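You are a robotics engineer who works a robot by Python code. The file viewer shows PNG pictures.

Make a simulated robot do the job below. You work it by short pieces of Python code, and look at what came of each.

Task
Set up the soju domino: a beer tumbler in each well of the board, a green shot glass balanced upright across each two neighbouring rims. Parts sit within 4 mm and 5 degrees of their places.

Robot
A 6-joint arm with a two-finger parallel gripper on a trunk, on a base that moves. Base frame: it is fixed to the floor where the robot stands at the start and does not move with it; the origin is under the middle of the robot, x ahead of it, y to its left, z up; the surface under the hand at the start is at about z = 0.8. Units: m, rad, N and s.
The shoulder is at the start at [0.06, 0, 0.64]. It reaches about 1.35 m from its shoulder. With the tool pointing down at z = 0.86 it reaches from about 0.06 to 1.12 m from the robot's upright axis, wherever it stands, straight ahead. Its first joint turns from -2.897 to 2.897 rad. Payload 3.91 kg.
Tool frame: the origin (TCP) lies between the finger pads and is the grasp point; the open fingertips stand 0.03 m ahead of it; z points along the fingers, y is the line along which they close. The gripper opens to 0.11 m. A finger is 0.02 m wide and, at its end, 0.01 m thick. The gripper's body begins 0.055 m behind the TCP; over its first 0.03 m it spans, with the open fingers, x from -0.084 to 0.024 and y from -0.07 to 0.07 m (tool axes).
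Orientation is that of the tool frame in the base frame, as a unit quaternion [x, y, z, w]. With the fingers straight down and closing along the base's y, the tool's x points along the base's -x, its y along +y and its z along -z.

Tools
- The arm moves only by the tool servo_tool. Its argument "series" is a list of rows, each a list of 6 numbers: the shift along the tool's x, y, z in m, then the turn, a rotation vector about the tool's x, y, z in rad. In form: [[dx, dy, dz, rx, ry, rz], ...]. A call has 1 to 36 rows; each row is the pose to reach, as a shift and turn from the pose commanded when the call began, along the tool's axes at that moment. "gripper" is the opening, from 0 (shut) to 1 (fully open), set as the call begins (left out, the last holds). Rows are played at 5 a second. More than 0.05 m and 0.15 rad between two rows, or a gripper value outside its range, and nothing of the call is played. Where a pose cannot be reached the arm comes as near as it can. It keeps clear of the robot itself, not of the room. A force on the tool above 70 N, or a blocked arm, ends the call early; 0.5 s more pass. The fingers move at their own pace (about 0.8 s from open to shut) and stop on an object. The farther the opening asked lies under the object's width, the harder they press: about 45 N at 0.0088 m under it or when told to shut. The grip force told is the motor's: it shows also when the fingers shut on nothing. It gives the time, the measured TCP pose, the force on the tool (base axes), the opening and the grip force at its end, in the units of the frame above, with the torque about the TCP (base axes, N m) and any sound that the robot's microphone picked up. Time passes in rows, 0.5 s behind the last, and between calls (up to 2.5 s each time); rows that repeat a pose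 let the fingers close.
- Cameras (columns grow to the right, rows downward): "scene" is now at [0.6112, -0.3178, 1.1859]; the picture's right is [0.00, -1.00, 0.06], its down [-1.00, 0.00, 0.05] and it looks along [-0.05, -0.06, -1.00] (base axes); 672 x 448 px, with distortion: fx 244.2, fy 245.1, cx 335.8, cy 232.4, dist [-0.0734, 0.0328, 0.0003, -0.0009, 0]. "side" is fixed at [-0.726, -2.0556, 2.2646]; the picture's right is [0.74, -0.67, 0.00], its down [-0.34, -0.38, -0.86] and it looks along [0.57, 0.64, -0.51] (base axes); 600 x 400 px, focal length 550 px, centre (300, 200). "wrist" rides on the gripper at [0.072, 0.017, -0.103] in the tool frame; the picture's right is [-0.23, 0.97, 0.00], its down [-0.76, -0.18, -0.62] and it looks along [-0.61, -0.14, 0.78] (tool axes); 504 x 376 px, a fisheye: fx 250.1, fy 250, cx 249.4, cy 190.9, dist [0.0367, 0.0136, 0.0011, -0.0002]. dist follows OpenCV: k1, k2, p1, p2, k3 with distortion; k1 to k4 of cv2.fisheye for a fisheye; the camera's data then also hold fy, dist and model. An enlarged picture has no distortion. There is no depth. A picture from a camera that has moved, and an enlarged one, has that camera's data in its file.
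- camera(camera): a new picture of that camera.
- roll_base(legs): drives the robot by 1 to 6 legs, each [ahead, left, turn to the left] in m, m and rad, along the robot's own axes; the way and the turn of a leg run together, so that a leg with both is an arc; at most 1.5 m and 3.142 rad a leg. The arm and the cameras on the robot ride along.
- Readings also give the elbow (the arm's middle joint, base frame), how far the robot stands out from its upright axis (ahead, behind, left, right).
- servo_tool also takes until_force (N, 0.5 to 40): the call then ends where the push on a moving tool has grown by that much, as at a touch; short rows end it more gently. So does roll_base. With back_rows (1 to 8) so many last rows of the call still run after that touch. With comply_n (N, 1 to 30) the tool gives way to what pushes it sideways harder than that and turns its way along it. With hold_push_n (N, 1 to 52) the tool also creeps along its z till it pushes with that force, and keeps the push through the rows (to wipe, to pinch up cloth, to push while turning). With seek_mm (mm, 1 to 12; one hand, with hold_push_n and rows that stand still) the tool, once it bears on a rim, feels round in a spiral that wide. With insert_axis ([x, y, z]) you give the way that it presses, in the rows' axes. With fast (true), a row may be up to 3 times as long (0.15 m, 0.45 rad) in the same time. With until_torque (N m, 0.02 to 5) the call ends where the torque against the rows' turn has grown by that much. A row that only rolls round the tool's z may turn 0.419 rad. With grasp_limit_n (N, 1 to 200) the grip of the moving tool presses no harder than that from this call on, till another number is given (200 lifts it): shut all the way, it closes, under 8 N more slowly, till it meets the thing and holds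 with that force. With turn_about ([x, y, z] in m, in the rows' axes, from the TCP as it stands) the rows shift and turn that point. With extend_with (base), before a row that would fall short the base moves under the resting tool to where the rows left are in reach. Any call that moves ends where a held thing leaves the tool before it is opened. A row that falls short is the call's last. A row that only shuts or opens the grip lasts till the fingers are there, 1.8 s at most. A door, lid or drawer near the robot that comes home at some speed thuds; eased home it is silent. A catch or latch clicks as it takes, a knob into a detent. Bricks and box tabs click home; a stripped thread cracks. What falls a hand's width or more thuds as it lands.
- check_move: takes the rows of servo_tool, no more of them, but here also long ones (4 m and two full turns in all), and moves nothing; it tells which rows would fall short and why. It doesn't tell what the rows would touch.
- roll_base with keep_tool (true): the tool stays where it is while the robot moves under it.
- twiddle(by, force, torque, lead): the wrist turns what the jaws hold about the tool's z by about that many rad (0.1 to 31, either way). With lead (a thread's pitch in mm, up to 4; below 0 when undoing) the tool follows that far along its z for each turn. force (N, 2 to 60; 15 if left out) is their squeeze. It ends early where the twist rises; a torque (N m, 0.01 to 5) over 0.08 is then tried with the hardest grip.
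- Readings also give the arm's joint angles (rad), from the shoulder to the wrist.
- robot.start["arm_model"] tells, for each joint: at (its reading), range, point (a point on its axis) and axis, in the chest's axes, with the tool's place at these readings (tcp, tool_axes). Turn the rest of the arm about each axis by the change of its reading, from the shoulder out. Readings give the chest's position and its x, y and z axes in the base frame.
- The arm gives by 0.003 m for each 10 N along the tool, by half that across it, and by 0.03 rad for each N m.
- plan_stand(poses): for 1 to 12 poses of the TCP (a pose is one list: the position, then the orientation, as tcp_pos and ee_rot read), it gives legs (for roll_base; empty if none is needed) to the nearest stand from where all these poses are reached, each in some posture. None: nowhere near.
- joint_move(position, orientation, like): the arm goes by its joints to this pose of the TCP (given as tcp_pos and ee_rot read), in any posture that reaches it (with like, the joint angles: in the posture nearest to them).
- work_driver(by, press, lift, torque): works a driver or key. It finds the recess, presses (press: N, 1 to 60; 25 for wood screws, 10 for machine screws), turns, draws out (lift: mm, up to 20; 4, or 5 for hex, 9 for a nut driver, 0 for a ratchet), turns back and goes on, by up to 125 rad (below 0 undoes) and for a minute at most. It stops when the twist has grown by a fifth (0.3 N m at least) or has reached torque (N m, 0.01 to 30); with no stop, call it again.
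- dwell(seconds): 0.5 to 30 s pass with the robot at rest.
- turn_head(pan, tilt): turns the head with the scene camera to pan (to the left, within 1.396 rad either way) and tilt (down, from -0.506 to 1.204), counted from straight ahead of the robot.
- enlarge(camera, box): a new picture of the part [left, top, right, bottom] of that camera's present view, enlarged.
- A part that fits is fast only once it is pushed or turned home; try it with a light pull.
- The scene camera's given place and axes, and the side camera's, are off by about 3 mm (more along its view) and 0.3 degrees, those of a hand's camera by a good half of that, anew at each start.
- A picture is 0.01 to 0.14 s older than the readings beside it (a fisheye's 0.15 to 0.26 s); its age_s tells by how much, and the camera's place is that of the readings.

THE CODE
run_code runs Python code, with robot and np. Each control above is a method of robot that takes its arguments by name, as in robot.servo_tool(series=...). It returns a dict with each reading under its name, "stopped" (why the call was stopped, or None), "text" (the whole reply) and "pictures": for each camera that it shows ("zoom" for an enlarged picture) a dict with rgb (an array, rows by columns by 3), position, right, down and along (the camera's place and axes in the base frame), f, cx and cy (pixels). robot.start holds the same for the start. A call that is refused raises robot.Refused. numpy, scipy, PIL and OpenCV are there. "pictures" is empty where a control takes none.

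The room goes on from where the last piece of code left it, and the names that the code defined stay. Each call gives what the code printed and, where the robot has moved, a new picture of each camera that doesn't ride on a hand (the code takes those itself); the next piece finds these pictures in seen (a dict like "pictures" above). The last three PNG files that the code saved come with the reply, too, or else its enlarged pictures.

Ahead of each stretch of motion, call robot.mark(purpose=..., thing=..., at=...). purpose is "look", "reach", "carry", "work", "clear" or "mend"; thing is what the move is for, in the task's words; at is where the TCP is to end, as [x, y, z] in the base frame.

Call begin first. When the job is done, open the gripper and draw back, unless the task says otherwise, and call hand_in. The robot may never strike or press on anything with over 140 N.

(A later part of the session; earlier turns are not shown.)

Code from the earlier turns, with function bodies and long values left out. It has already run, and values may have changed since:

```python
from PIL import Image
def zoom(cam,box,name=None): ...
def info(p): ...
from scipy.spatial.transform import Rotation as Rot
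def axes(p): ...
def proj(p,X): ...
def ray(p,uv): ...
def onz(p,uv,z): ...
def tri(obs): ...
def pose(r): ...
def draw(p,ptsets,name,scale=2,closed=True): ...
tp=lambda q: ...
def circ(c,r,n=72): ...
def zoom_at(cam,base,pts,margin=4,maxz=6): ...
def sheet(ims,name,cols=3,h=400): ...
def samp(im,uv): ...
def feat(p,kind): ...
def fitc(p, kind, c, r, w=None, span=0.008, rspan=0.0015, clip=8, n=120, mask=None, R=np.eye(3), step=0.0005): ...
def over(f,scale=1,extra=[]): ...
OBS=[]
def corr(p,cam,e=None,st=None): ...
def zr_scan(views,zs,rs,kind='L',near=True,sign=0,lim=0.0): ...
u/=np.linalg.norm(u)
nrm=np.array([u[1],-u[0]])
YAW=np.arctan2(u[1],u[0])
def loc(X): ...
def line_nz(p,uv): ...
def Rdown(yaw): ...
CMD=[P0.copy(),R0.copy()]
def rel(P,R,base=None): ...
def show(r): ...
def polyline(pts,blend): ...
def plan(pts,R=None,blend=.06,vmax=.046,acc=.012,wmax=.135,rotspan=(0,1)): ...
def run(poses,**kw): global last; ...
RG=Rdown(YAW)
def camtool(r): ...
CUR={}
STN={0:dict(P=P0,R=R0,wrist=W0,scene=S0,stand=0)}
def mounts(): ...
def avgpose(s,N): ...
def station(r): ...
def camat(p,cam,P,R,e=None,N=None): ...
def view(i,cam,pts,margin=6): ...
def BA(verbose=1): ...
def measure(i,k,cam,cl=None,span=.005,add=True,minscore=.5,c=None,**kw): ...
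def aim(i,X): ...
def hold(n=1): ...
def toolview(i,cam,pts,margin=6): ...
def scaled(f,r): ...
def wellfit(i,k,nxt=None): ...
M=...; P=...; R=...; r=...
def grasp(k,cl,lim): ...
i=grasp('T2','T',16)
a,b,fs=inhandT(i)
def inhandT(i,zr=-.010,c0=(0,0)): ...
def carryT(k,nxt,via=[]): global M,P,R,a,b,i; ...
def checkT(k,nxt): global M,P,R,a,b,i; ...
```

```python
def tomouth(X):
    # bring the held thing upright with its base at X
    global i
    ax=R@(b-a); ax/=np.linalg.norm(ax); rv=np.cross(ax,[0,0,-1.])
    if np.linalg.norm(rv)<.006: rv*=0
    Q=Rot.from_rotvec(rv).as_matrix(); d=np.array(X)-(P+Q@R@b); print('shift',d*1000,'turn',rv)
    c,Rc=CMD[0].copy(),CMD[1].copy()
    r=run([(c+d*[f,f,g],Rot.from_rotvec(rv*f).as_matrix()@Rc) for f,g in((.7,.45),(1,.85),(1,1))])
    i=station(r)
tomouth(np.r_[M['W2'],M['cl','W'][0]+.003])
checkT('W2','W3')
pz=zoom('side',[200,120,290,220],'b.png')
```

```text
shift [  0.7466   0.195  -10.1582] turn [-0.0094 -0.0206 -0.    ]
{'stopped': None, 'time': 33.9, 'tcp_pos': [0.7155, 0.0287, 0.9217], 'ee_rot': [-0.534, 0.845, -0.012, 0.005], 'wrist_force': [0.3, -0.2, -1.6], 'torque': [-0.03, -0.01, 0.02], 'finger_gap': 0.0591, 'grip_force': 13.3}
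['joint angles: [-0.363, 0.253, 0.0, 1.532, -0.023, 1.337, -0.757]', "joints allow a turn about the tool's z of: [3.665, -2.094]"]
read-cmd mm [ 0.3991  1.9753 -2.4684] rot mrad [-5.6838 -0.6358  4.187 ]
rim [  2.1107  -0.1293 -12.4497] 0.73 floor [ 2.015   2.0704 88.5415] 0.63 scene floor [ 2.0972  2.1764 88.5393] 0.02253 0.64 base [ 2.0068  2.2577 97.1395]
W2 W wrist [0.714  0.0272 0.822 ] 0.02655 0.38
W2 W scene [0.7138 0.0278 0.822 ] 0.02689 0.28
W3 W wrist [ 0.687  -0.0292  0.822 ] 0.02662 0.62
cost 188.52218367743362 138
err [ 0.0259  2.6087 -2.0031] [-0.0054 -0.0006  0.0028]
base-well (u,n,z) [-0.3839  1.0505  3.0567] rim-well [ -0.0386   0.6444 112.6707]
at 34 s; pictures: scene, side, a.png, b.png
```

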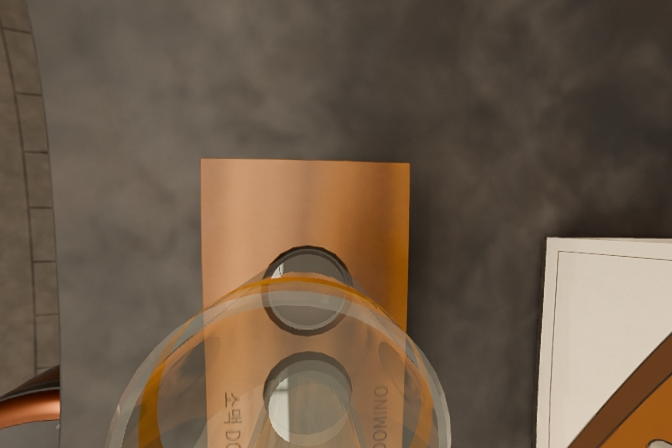

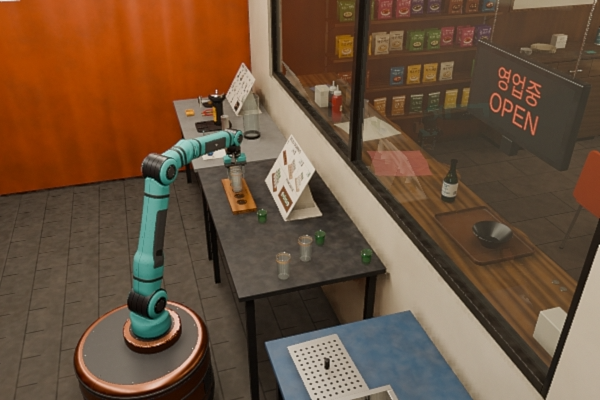

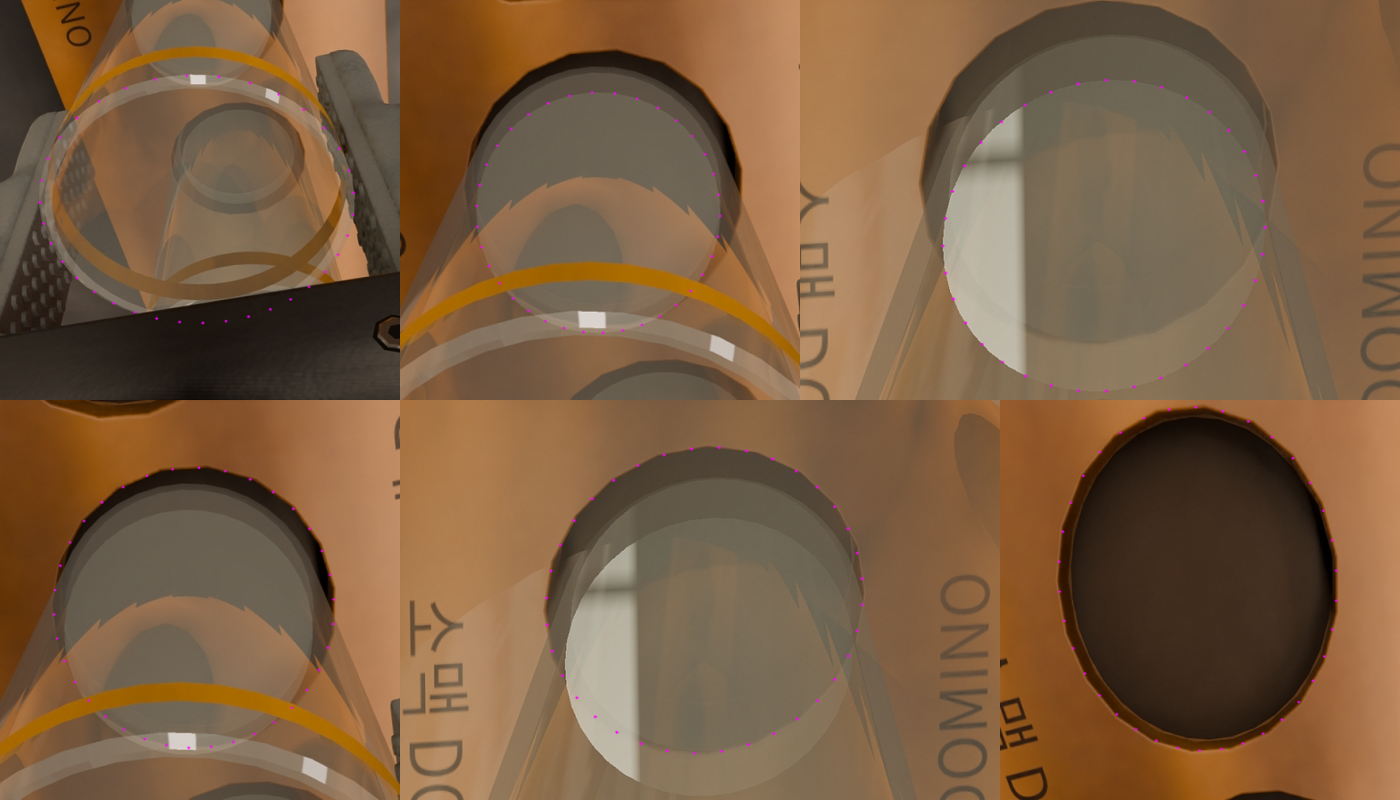

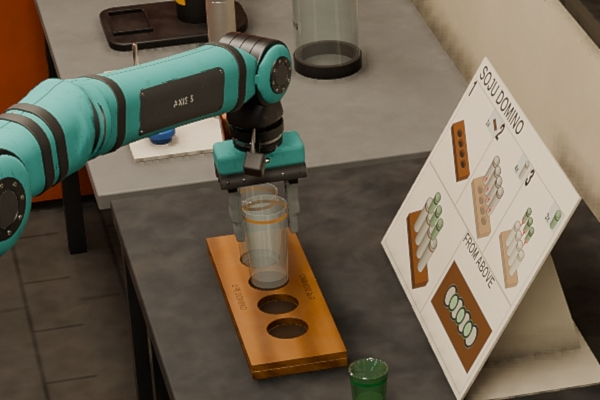

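```python
def setdown(xy,zfloor,gain=.8,force=3):
    global i
    X=P+R@b; d=(np.array(xy)-X[:2])*gain; h=(X[2]-zfloor)*1000; c=CMD[0].copy(); err=P[2]-c[2]
    zs=[min(1,h/3)]
    while zs[-1]<h+3.5: zs.append(zs[-1]+np.clip((h-zs[-1])*.4,.8,2.5))
    r=run([(c+np.r_[d,-z/1000],CMD[1].copy()) for z in zs],until_force=force)
    i=station(r)
    if r['stopped']: CMD[0][2]=STN[i]['est'][0][2]-err
setdown(M['W2'],M['cl','W'][0]-.009)
checkT('W2','W3')
```

```text
{'stopped': "stopped in row 12: the force on the tool changed by as much as was asked; the commanded pose now lies on the row's line, as far along as the tool got", 'time': 36.8, 'tcp_pos': [0.715, 0.0292, 0.9112], 'ee_rot': [-0.534, 0.845, -0.011, 0.005], 'wrist_force': [-0.6, 0.6, -1.5], 'torque': [-0.02, 0.01, 0.02], 'finger_gap': 0.0591, 'grip_force': 13.0}
['joint angles: [-0.363, 0.255, 0.0, 1.552, -0.023, 1.316, -0.759]', "joints allow a turn about the tool's z of: [3.665, -2.094]", "stopped in row 12: the force on the tool changed by as much as was asked; the commanded pose now lies on the row's line, as far along as the tool got"]
read-cmd mm [0.5235 1.8345 3.3801] rot mrad [-3.9905  0.4293  4.1995]
rim [  2.1669  -0.0253 -12.4182] 0.74 floor [ 1.5145  2.1316 88.603 ] 0.73 scene floor [ 1.713   2.1757 88.6034] 0.02253 0.68 base [ 1.459   2.3152 97.2009]
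W2 W wrist [0.7144 0.0288 0.822 ] 0.02688 0.35
W2 W scene [0.7138 0.0281 0.822 ] 0.02696 0.25
W3 W wrist [ 0.6871 -0.0282  0.822 ] 0.02685 0.58
cost 192.91305524137238 147
err [ 0.2443  1.3365 -2.5459] [-0.0055 -0.      0.0036]
base-well (u,n,z) [-0.918   0.7467 -9.4438] rim-well [ -1.1402   0.3501 100.2016]
at 37 s; pictures: scene, side, a.png
```

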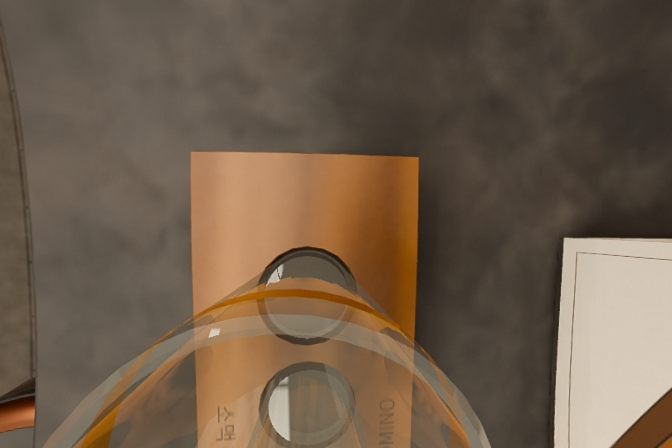

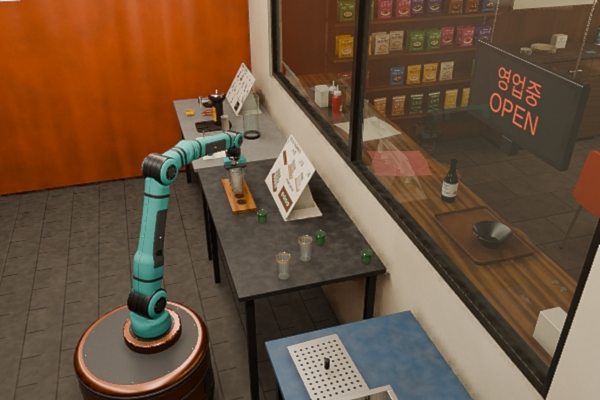

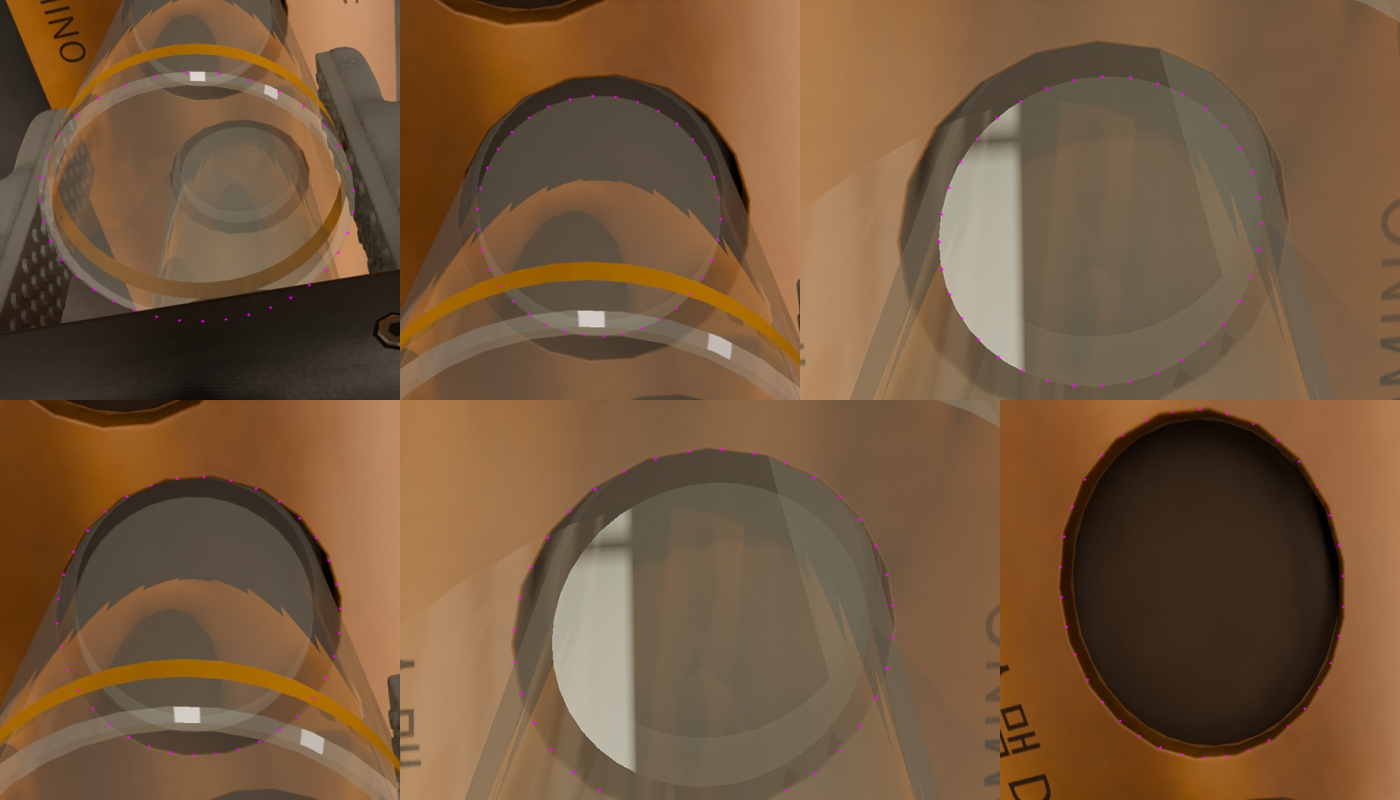

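```python
def release(thing,g):
    robot.mark(purpose='clear',thing=thing,at=[float(x) for x in CMD[0]])
    r=run(hold(),gripper=g); assert abs(r['finger_gap']-g*.11)<.003
def reachT(k):
    global i,M,P,R
    robot.mark(purpose='reach',thing='beer tumbler',at=[*map(float,M[k]),.898])
    r=run(plan([np.r_[CMD[0][:2],.99],np.r_[M[k],.99],np.r_[M[k],.952]],RG,blend=.06,rotspan=(.1,.9)))
    i=station(r)
    Image.fromarray(CUR['wrist']['rgb']).resize((756,564),Image.LANCZOS).save('w.png')
    fs=[measure(i,k,'wrist'),measure(i,k,'wrist','F',span=.003),measure(i,k,'scene','F',span=.003)]
    sheet([over(f) for f in fs],'a.png',h=300)
    M=BA(0)
    P,R=STN[i]['est']; print('err',(P-CMD[0])*1000,'in tool',R.T@(np.r_[M[k],M['cl','T'][0]]-P)*1000,Rot.from_matrix(R@RG.T).as_rotvec())
release('beer tumbler',.82)
CMD[1]=Rot.from_euler('z',.0035).as_matrix()@CMD[1]; CMD[0]=CMD[0]+[0,.001,-.002]
reachT('T3')
```

```text
{'stopped': None, 'time': 37.4, 'tcp_pos': [0.7146, 0.0288, 0.9112], 'ee_rot': [-0.534, 0.845, -0.011, 0.004], 'wrist_force': [0.6, -0.3, -1.1], 'torque': [-0.02, -0.02, 0.01], 'finger_gap': 0.0902, 'grip_force': 0.1}
['mean force: [-0.13, 0.49, -0.11]', 'joint angles: [-0.363, 0.255, 0.0, 1.553, -0.023, 1.318, -0.759]', "joints allow a turn about the tool's z of: [3.665, -2.094]"]
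read-cmd mm [ 0.1235  1.4345 -1.2089] rot mrad [-5.0556  2.1228  4.1806]
{'stopped': None, 'time': 43.1, 'tcp_pos': [0.4407, -0.6625, 0.9513], 'ee_rot': [-0.531, 0.847, -0.001, 0.001], 'wrist_force': [-0.1, 0.1, -0.1], 'torque': [-0.01, 0.0, 0.0], 'finger_gap': 0.0902, 'grip_force': 0.1}
['joint angles: [0.796, 0.017, 0.0, 1.77, 0.002, 1.349, -1.916]', "joints allow a turn about the tool's z of: [4.887, -1.047]"]
read-cmd mm [-0.2786  1.2549 -0.7   ] rot mrad [-0.6283 -2.7587 -2.9686]
T3 T wrist [ 0.4415 -0.6646  0.9085] 0.02983 0.8
T3 F wrist [ 0.4414 -0.6645  0.8075] 0.02255 0.76
T3 F scene [ 0.4415 -0.6647  0.8075] 0.02252 0.78
cost 196.04781495852586 156
err [-0.0097  1.7746 -0.6229] in tool [ 1.7705 -1.0827 42.9798] [-0.0012 -0.0023 -0.0028]
at 43 s; pictures: scene, side, w.png, a.png
```

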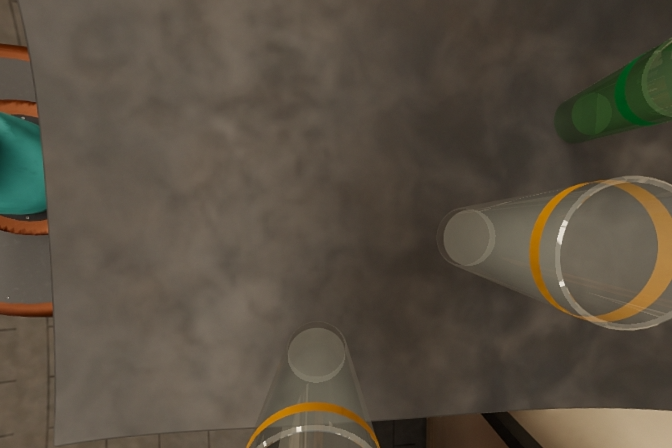

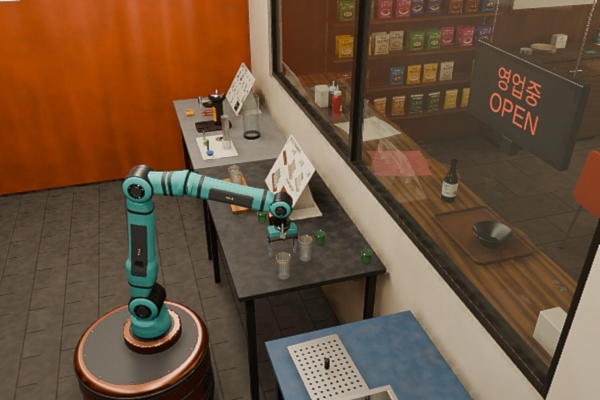

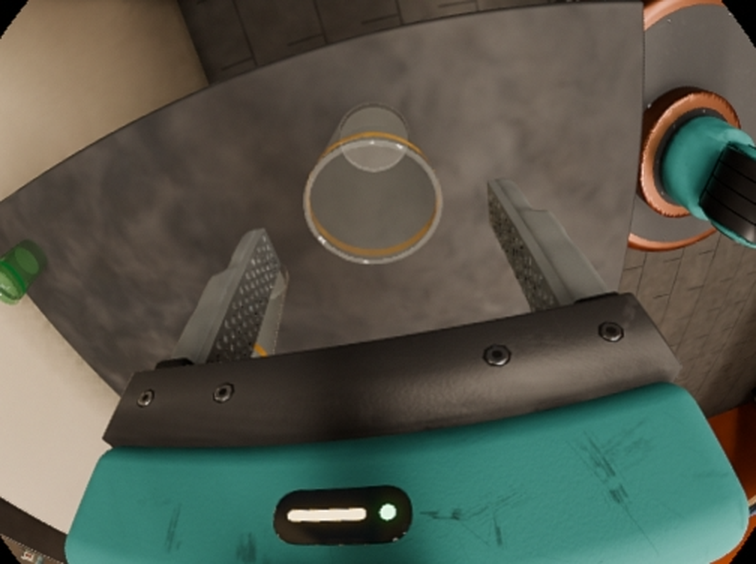

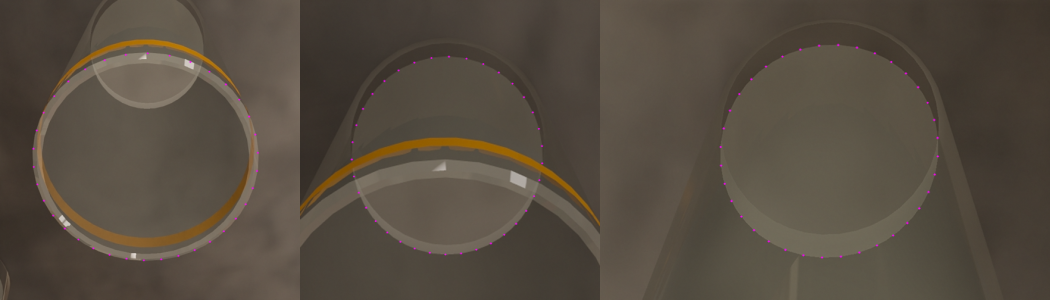

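```python
measure(i,'T4','scene','F',span=.003)
def grasp(k,cl,lim):
    tgt=np.r_[M[k],M['cl',cl][0]-.010]+(CMD[0]-STN[max(STN)]['est'][0])*.8
    r=run(plan([tgt],RG,acc=.009))
    assert r['stopped'] is None
    r=run(hold(),gripper=0,grasp_limit_n=lim)
    return station(r)
i=grasp('T3','T',16)
a,b,fs=inhandT(i); print((STN[i]['est'][0]-CMD[0])*1000)
assert .057<last['finger_gap']<.061 and np.abs(b[:2]).max()<.005
carryT('W3','W4')
```

```text
T4 F scene [ 0.5919 -0.6344  0.8073] 0.02254 0.8
{'stopped': None, 'time': 44.4, 'tcp_pos': [0.4401, -0.6651, 0.8999], 'ee_rot': [-0.532, 0.847, -0.001, 0.001], 'wrist_force': [0.4, 0.5, 0.2], 'torque': [0.0, 0.0, -0.01], 'finger_gap': 0.0902, 'grip_force': 0.1}
['joint angles: [0.799, 0.035, 0.0, 1.847, 0.002, 1.255, -1.922]', "joints allow a turn about the tool's z of: [4.887, -1.047]"]
read-cmd mm [-1.1795  0.4168  1.0013] rot mrad [-0.628  -2.7572 -1.2745]
{'stopped': None, 'time': 46.9, 'tcp_pos': [0.4397, -0.6649, 0.9003], 'ee_rot': [-0.532, 0.847, -0.001, 0.002], 'wrist_force': [0.8, -1.0, 1.0], 'torque': [0.0, 0.02, 0.0], 'finger_gap': 0.0587, 'grip_force': 13.5}
['mean force: [0.22, 0.04, 0.19]', 'joint angles: [0.801, 0.033, 0.0, 1.847, 0.005, 1.253, -1.925]', "joints allow a turn about the tool's z of: [4.887, -1.047]"]
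read-cmd mm [-1.5795  0.6168  1.4013] rot mrad [ 0.4366 -4.4498 -1.2745]
rim [-0.2623  0.08   -8.4942] 0.81 floor [-0.2371 -0.9313 92.5785] 0.62 scene floor [-0.3313 -1.1104 92.5767] 0.02249 0.74 base [ -0.235   -1.0174 101.1781]
[-1.8788  0.7737  1.5496]
{'stopped': None, 'time': 52.3, 'tcp_pos': [0.6856, -0.0321, 0.9371], 'ee_rot': [-0.532, 0.847, -0.003, 0.002], 'wrist_force': [0.4, -0.2, -1.1], 'torque': [0.02, -0.02, 0.02], 'finger_gap': 0.0587, 'grip_force': 13.3}
['joint angles: [-0.291, 0.173, 0.0, 1.611, -0.003, 1.351, -0.829]', "joints allow a turn about the tool's z of: [3.84, -2.094]"]
read-cmd mm [ 1.3328 -0.875  -0.0171] rot mrad [-2.9485 -6.579  -1.2745]
rim [-0.3524 -0.0271 -8.3256] 0.77 floor [-0.3994 -0.9886 92.7471] 0.61 scene floor [-0.2588 -1.0207 92.7468] 0.02253 0.65 base [ -0.4034  -1.0704 101.3467]
W3 W wrist [ 0.6869 -0.0298  0.8219] 0.0268 0.4
W3 W scene [ 0.6868 -0.0291  0.8219] 0.02698 0.3
W4 W wrist [ 0.6596 -0.0867  0.8219] 0.02679 0.62
cost 213.14169591811554 168
err [1.2652 0.1927 0.4241] [-0.0022 -0.0041 -0.0024]
base-well (u,n,z) [-1.9617  1.556  14.2408] rim-well [ -1.9868  -0.0006 123.907 ]
at 52 s; pictures: scene, side, w.png, a.png
```

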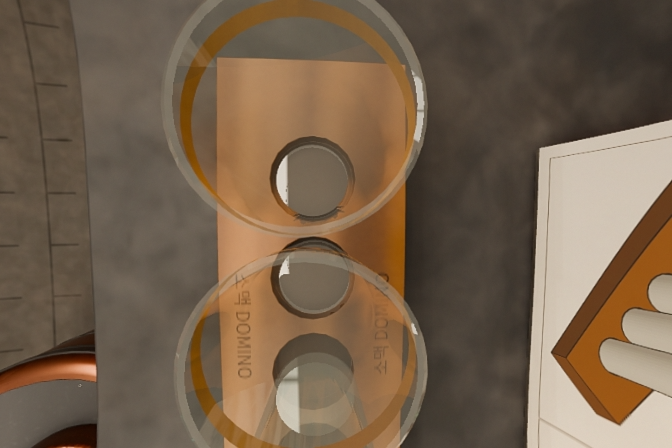

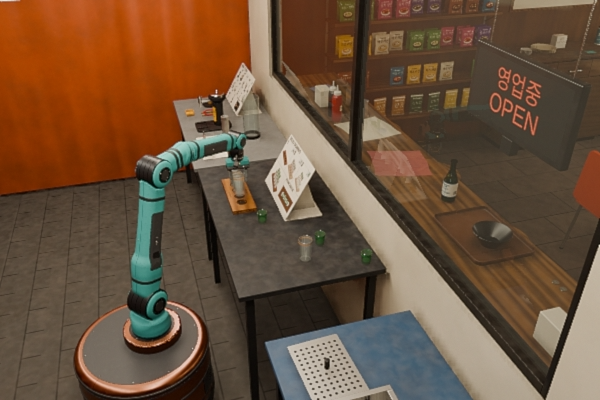

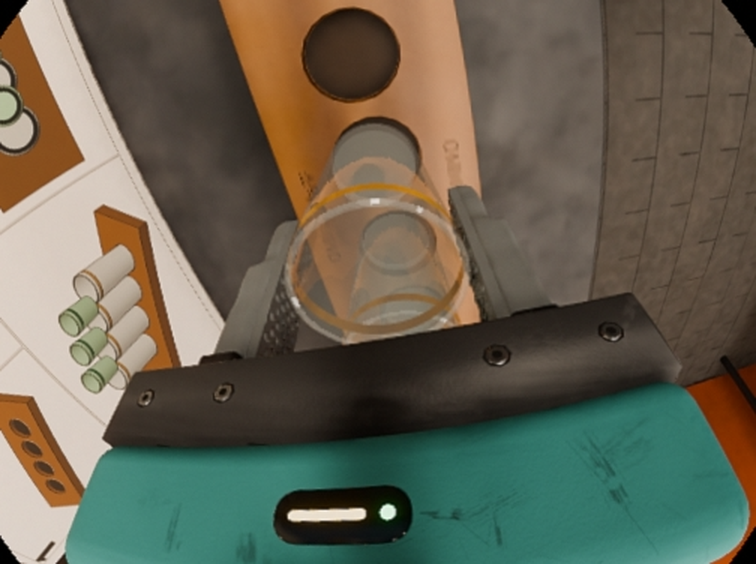

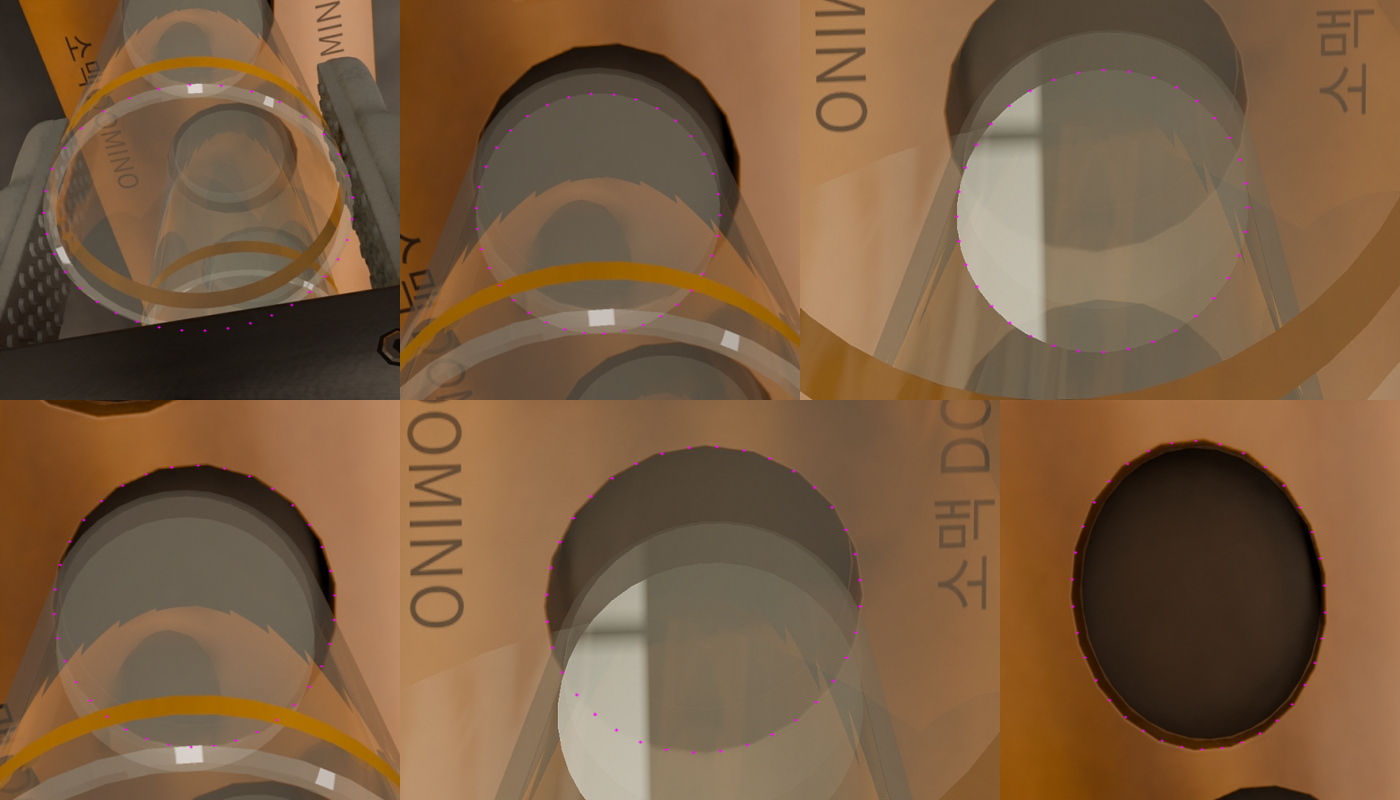

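```python
tomouth(np.r_[M['W3'],M['cl','W'][0]+.003])
checkT('W3','W4')
if np.linalg.norm((P+R@b)[:2]-M['W3'])<.0016:
    setdown(M['W3'],M['cl','W'][0]-.0092)
    checkT('W3','W4')
```

```text
shift [  0.7535   1.8401 -11.229 ] turn [0.0059 0.0129 0.    ]
{'stopped': None, 'time': 53.2, 'tcp_pos': [0.6854, -0.0291, 0.9268], 'ee_rot': [-0.532, 0.847, 0.004, -0.004], 'wrist_force': [-1.0, -0.3, -1.5], 'torque': [-0.03, 0.01, 0.03], 'finger_gap': 0.0587, 'grip_force': 13.9}
['joint angles: [-0.291, 0.182, 0.0, 1.62, 0.007, 1.347, -0.831]', "joints allow a turn about the tool's z of: [3.84, -2.094]"]
read-cmd mm [0.3793 0.285  0.9119] rot mrad [-3.4362 -1.8594 -1.2579]
rim [-0.3838  0.0821 -8.3426] 0.77 floor [-0.3977 -0.8504 92.6158] 0.61 scene floor [-0.1924 -1.0557 92.6139] 0.02247 0.62 base [ -0.3989  -0.9299 101.2154]
W3 W wrist [ 0.686  -0.0277  0.822 ] 0.02669 0.37
W3 W scene [ 0.6863 -0.0287  0.822 ] 0.02693 0.28
W4 W wrist [ 0.6589 -0.0844  0.822 ] 0.02668 0.62
cost 244.8346029670887 177
err [0.6958 0.0362 0.0977] [-0.0037 -0.0007 -0.0009]
base-well (u,n,z) [-0.8282 -0.706   2.7076] rim-well [ -0.4882  -0.4015 112.2694]
{'stopped': "stopped in row 11: the force on the tool changed by as much as was asked; the commanded pose now lies on the row's line, as far along as the tool got", 'time': 55.9, 'tcp_pos': [0.685, -0.0269, 0.9138], 'ee_rot': [-0.532, 0.847, 0.004, -0.004], 'wrist_force': [-0.5, -0.6, -1.0], 'torque': [0.01, 0.01, 0.01], 'finger_gap': 0.0587, 'grip_force': 13.3}
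['joint angles: [-0.293, 0.187, 0.0, 1.635, 0.007, 1.326, -0.831]', "joints allow a turn about the tool's z of: [3.84, -2.094]", "stopped in row 11: the force on the tool changed by as much as was asked; the commanded pose now lies on the row's line, as far along as the tool got"]
read-cmd mm [-0.8168  2.1324  3.3434] rot mrad [-3.4362 -1.8594 -1.2579]
rim [-0.4704 -0.0082 -8.2938] 0.76 floor [-0.4916 -0.9556 92.7348] 0.76 scene floor [-0.1719 -1.0618 92.7339] 0.0225 0.7 base [ -0.4934  -1.0362 101.3344]
W3 W wrist [ 0.6862 -0.0269  0.8221] 0.02685 0.36
W3 W scene [ 0.6861 -0.0277  0.8221] 0.02689 0.28
W4 W wrist [ 0.659  -0.084   0.8221] 0.02679 0.62
cost 255.45451734276173 186
err [ 0.2806  0.3615 -0.3025] [-0.0038 -0.0012 -0.0017]
base-well (u,n,z) [-0.1439 -0.3859 -9.6478] rim-well [ 0.1696 -0.1586 99.9846]
at 56 s; pictures: scene, side, a.png
```

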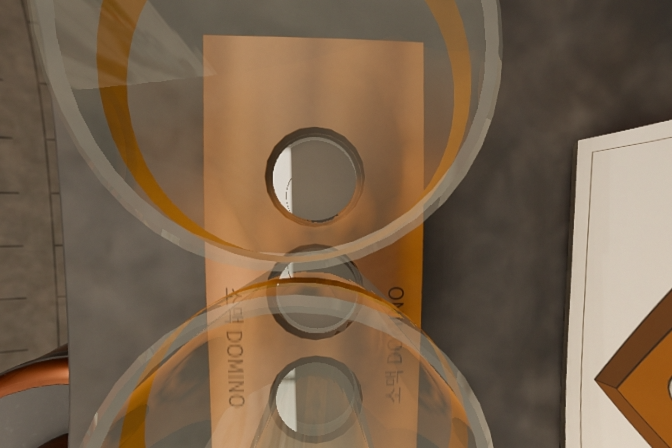

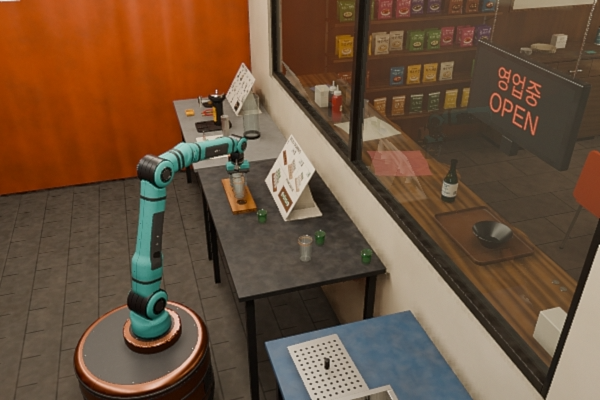

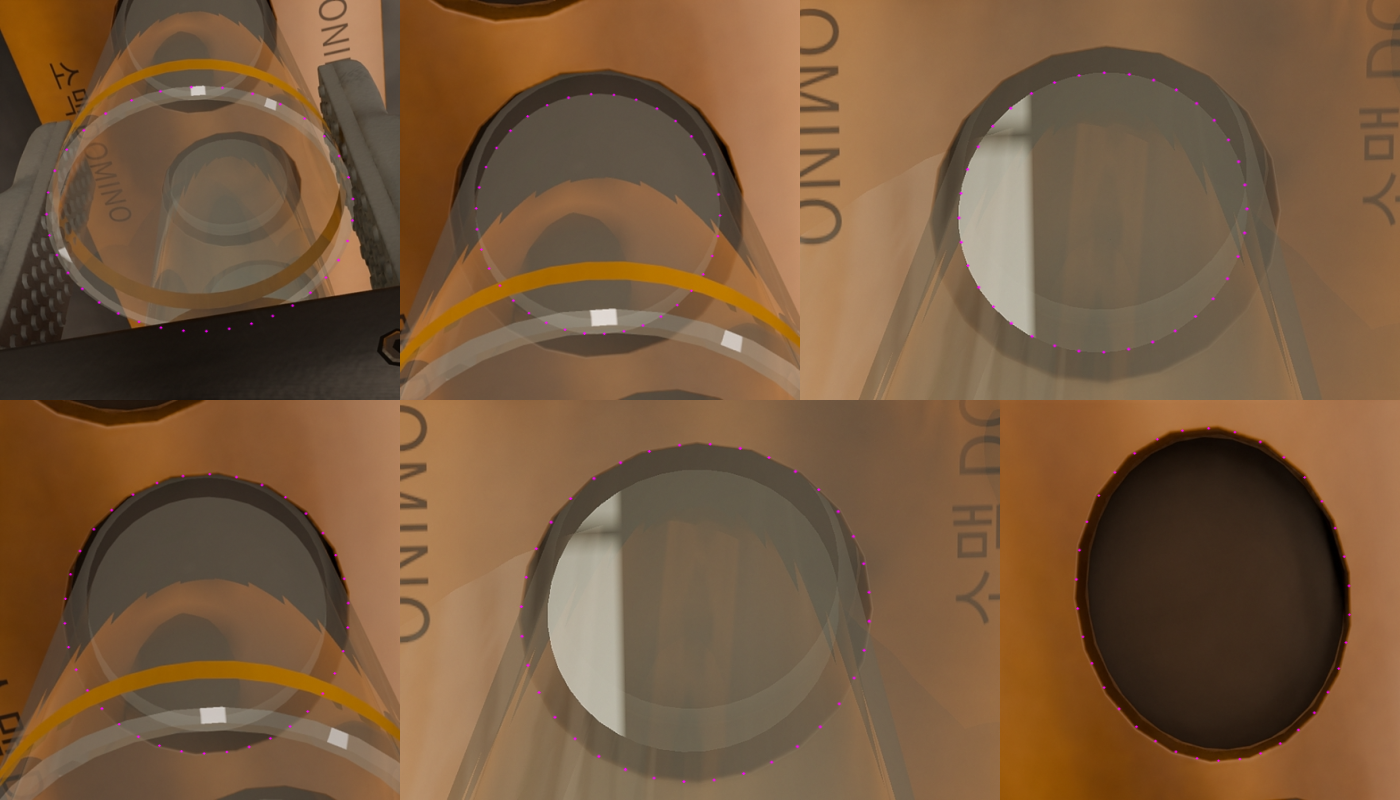

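```python
release('beer tumbler',.82)
reachT('T4')
```

```text
{'stopped': None, 'time': 56.5, 'tcp_pos': [0.6855, -0.0269, 0.9134], 'ee_rot': [-0.532, 0.847, 0.006, -0.005], 'wrist_force': [0.8, -0.3, 0.5], 'torque': [-0.02, 0.02, 0.0], 'finger_gap': 0.0907, 'grip_force': 0.0}
['mean force: [-0.22, 0.2, -0.71]', 'joint angles: [-0.293, 0.188, 0.0, 1.635, 0.005, 1.328, -0.831]', "joints allow a turn about the tool's z of: [3.84, -2.094]"]
read-cmd mm [-0.3168  2.1324 -0.7821] rot mrad [-1.1157  1.9623 -1.2615]
{'stopped': None, 'time': 61.5, 'tcp_pos': [0.5898, -0.632, 0.954], 'ee_rot': [-0.533, 0.846, 0.002, 0.0], 'wrist_force': [-0.6, -0.2, 0.1], 'torque': [0.0, -0.03, 0.03], 'finger_gap': 0.0907, 'grip_force': 0.1}
['joint angles: [0.613, 0.176, 0.0, 1.576, 0.002, 1.388, -1.735]', "joints allow a turn about the tool's z of: [4.712, -1.222]"]
read-cmd mm [-1.6878  2.2929  2.    ] rot mrad [3.3862 2.1299 1.4832]
T4 T wrist [ 0.5921 -0.6343  0.9086] 0.02974 0.75
T4 F wrist [ 0.5919 -0.634   0.8075] 0.02253 0.73
T4 F scene [ 0.5921 -0.6342  0.8075] 0.02248 0.74
cost 259.5845049303233 195
err [-1.466   2.5956  2.0385] in tool [ 1.6593 -2.707  45.483 ] [0.0022 0.0014 0.    ]
at 62 s; pictures: scene, side, w.png, a.png
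```

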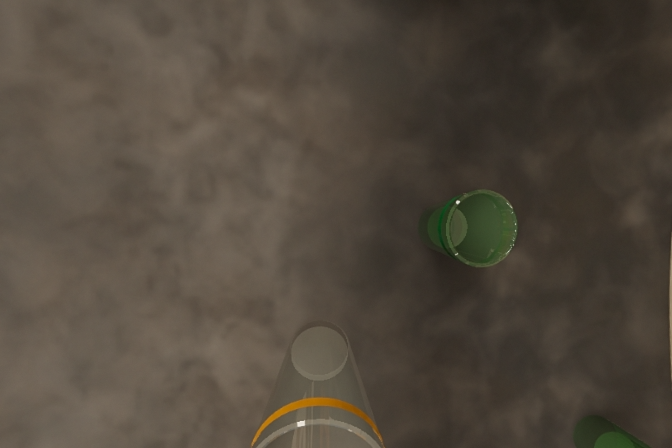

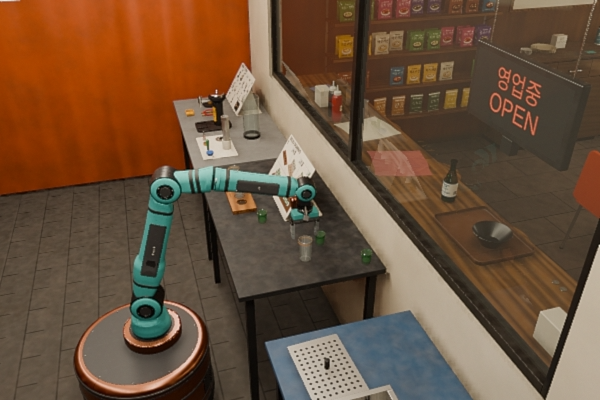

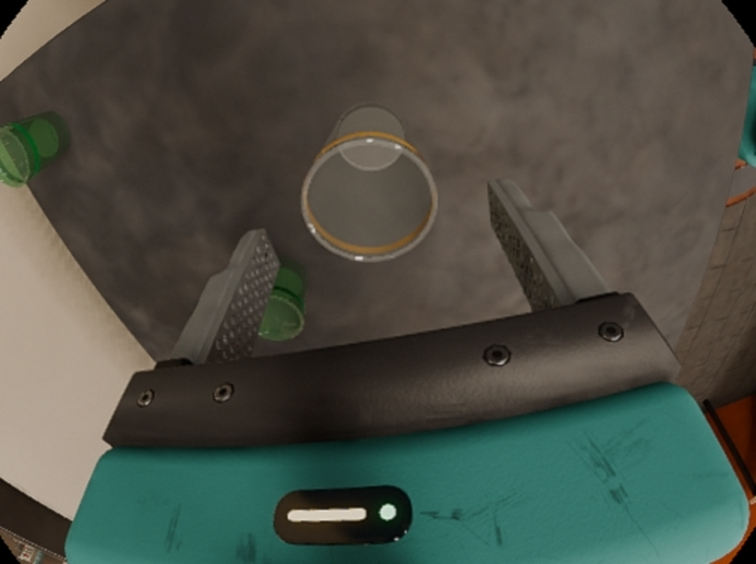

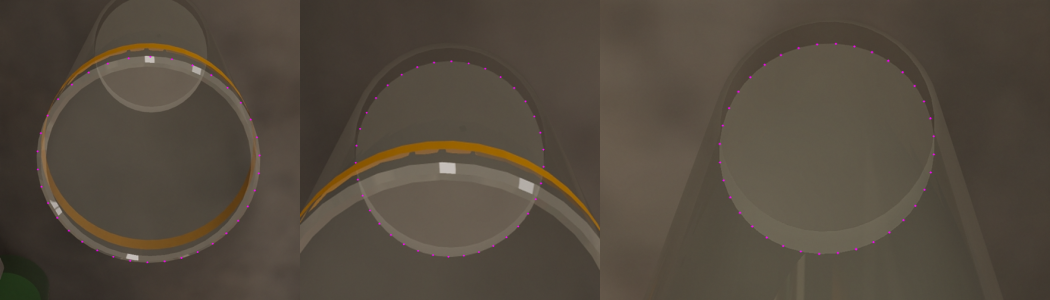

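```python
fG2=measure(i,'G2','scene',span=.003)
i=grasp('T4','T',16)
a,b,fs=inhandT(i); print((STN[i]['est'][0]-CMD[0])*1000)
assert .057<last['finger_gap']<.061 and np.abs(b[:2]).max()<.005
carryT('W4',None)
```

```text
G2 G scene [ 0.7256 -0.5871  0.8537] 0.02369 0.65
{'stopped': None, 'time': 62.9, 'tcp_pos': [0.5911, -0.6348, 0.8999], 'ee_rot': [-0.533, 0.846, 0.002, 0.0], 'wrist_force': [0.2, 0.3, -0.9], 'torque': [0.01, 0.05, 0.01], 'finger_gap': 0.0907, 'grip_force': 0.0}
['joint angles: [0.614, 0.194, 0.0, 1.653, 0.002, 1.293, -1.738]', "joints allow a turn about the tool's z of: [4.712, -1.222]"]
read-cmd mm [-1.7541  1.5403  2.9835] rot mrad [3.3862 2.1299 1.4832]
{'stopped': None, 'time': 66.0, 'tcp_pos': [0.5924, -0.634, 0.8986], 'ee_rot': [-0.533, 0.846, 0.002, 0.0], 'wrist_force': [-0.1, 0.3, -1.2], 'torque': [0.0, 0.03, -0.03], 'finger_gap': 0.0589, 'grip_force': 13.4}
['mean force: [-0.03, -0.04, 0.04]', 'joint angles: [0.614, 0.195, 0.0, 1.653, 0.002, 1.292, -1.737]', "joints allow a turn about the tool's z of: [4.712, -1.222]"]
read-cmd mm [-0.4541  2.3403  1.6835] rot mrad [3.3862 2.1299 1.4832]
rim [-0.5511  0.0437 -9.6778] 0.76 floor [-0.5144  0.1476 91.3384] 0.62 scene floor [-0.3592  0.0775 91.3384] 0.02249 0.71 base [-0.5113  0.1564 99.9384]
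[-0.6799  1.7799  2.1029]
{'stopped': None, 'time': 70.7, 'tcp_pos': [0.6585, -0.0874, 0.937], 'ee_rot': [-0.533, 0.846, 0.001, 0.0], 'wrist_force': [0.1, -0.3, -2.5], 'torque': [-0.01, 0.06, 0.01], 'finger_gap': 0.0589, 'grip_force': 13.4}
['joint angles: [-0.222, 0.108, 0.0, 1.691, 0.002, 1.34, -0.902]', "joints allow a turn about the tool's z of: [3.84, -2.094]"]
read-cmd mm [0.6251 1.0418 0.8805] rot mrad [1.6931 1.065  1.4832]
rim [-0.6357 -0.0174 -9.5499] 0.77 floor [-0.5915  0.1266 91.4664] 0.66 scene floor [-0.3126  0.1347 91.4663] 0.0225 0.62 base [ -0.5878   0.1389 100.0664]
W4 W wrist [ 0.6596 -0.0863  0.8222] 0.02672 0.39
W4 W scene [ 0.6596 -0.0854  0.8222] 0.02681 0.31
cost 273.8362381494255 204
err [0.6855 2.2057 1.5735] [0.0014 0.0018 0.0007]
base-well (u,n,z) [-0.5111 -0.6023 15.4987] rim-well [ -0.5149  -0.2004 125.1144]
at 71 s; pictures: scene, side, w.png, a.png
```

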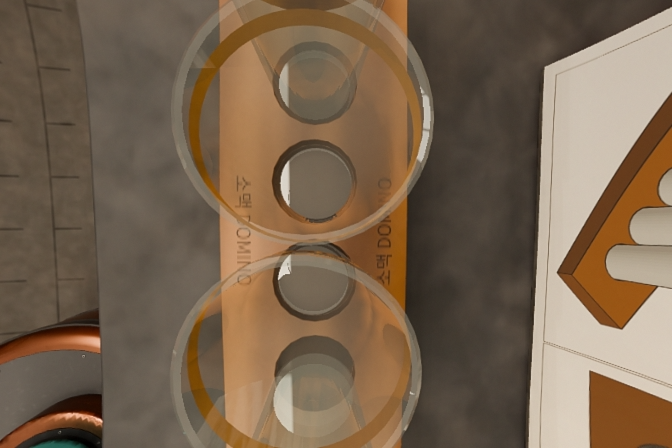

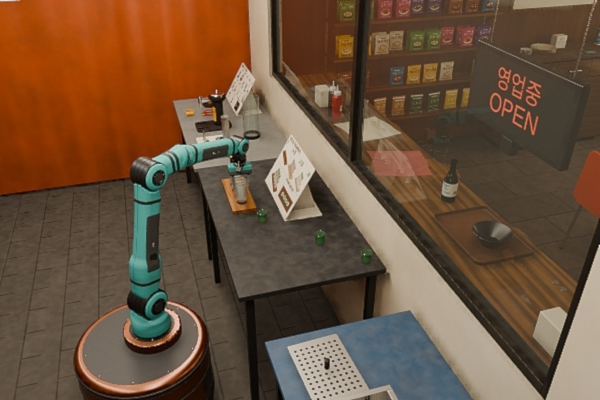

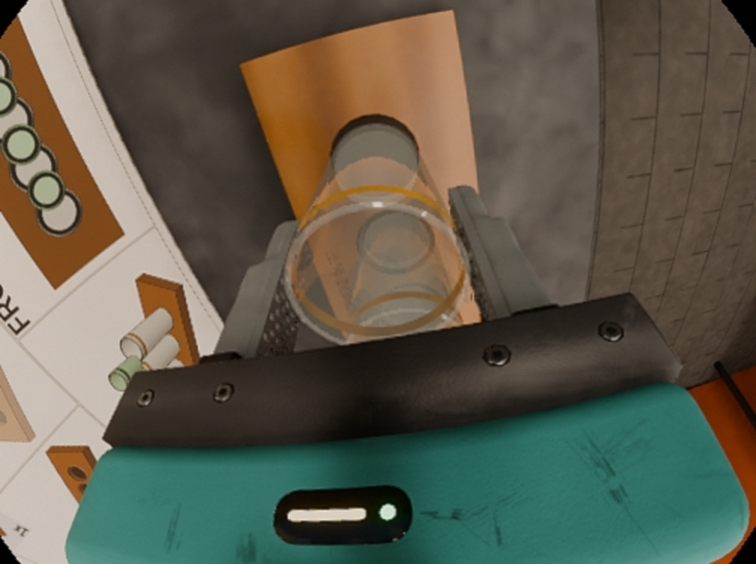

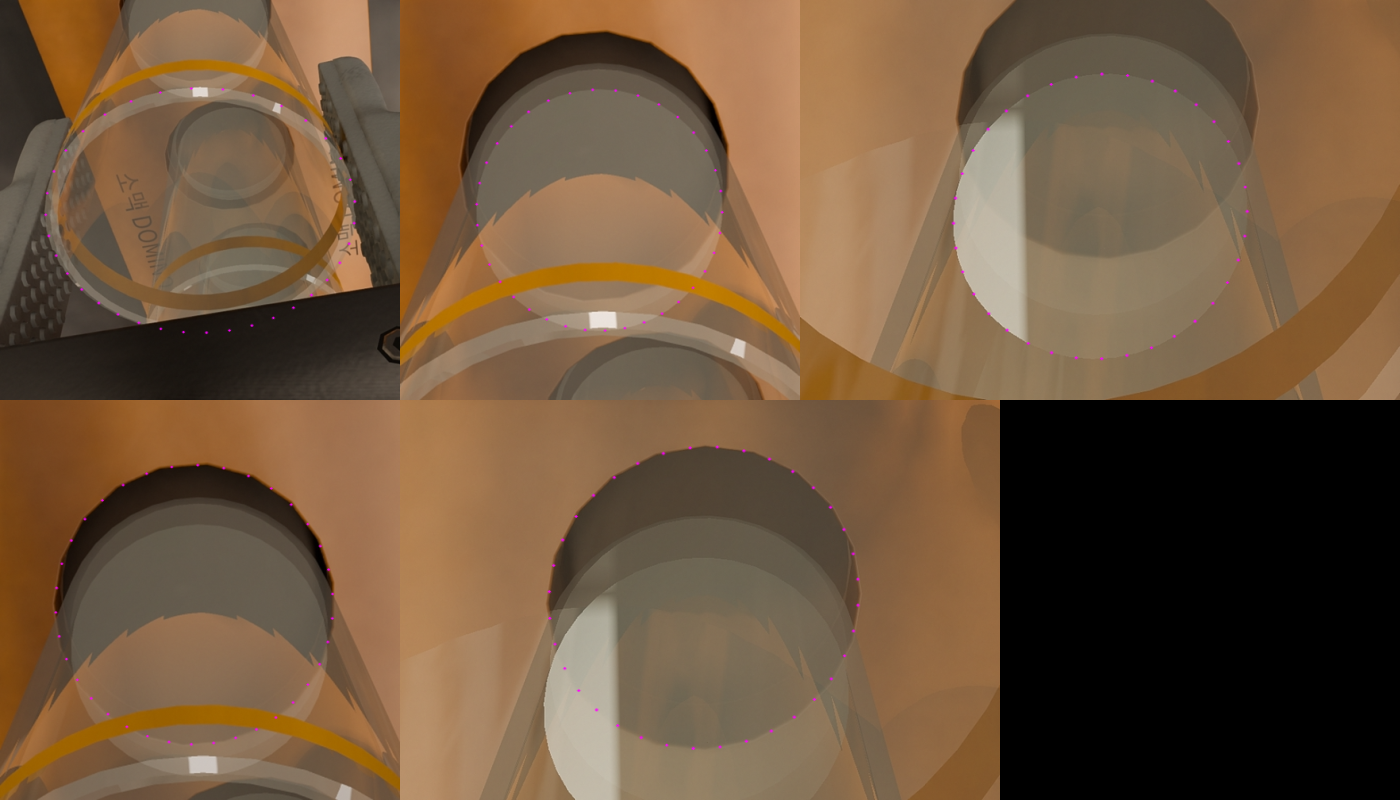

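```python
def setdown(xy,zfloor,gain=.8,force=3,fine=.8):
    global i
    X=P+R@b; d=(np.array(xy)-X[:2])*gain; h=(X[2]-zfloor)*1000; c=CMD[0].copy(); err=P[2]-c[2]
    zs=[min(2,h/4)]
    while zs[-1]<h+3.5: zs.append(zs[-1]+np.clip((h-zs[-1])*.4,fine,4))
    r=run([(c+np.r_[d,-z/1000],CMD[1].copy()) for z in zs],until_force=force)
    i=station(r)
    if r['stopped']: CMD[0][2]=STN[i]['est'][0][2]-err
setdown(M['W4'],M['cl','W'][0]-.0093,gain=1)
checkT('W4',None)
```

```text
{'stopped': "stopped in row 12: the force on the tool changed by as much as was asked; the commanded pose now lies on the row's line, as far along as the tool got", 'time': 73.5, 'tcp_pos': [0.6591, -0.0875, 0.9128], 'ee_rot': [-0.533, 0.846, 0.001, 0.0], 'wrist_force': [0.1, -0.1, -1.9], 'torque': [0.0, 0.05, 0.0], 'finger_gap': 0.0588, 'grip_force': 13.5}
['joint angles: [-0.22, 0.117, 0.0, 1.726, 0.0, 1.299, -0.904]', "joints allow a turn about the tool's z of: [3.84, -2.094]", "stopped in row 12: the force on the tool changed by as much as was asked; the commanded pose now lies on the row's line, as far along as the tool got"]
read-cmd mm [0.4609 0.7419 5.6106] rot mrad [1.6931 1.065  1.4832]
rim [-0.5916  0.0316 -9.6231] 0.76 floor [-0.96    0.1253 91.3105] 0.72 scene floor [-0.8578  0.0268 91.3109] 0.02248 0.71 base [-0.9914  0.1333 99.9104]
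W4 W wrist [ 0.6595 -0.0854  0.8221] 0.02675 0.38
W4 W scene [ 0.6592 -0.0854  0.8221] 0.02687 0.28
cost 276.7156861882865 210
err [0.325  0.7999 1.4217] [0.0009 0.0025 0.0003]
base-well (u,n,z) [-1.0882  0.2478 -9.2885] rim-well [ -1.4563   0.6421 100.2444]
at 73 s; pictures: scene, side, a.png
```

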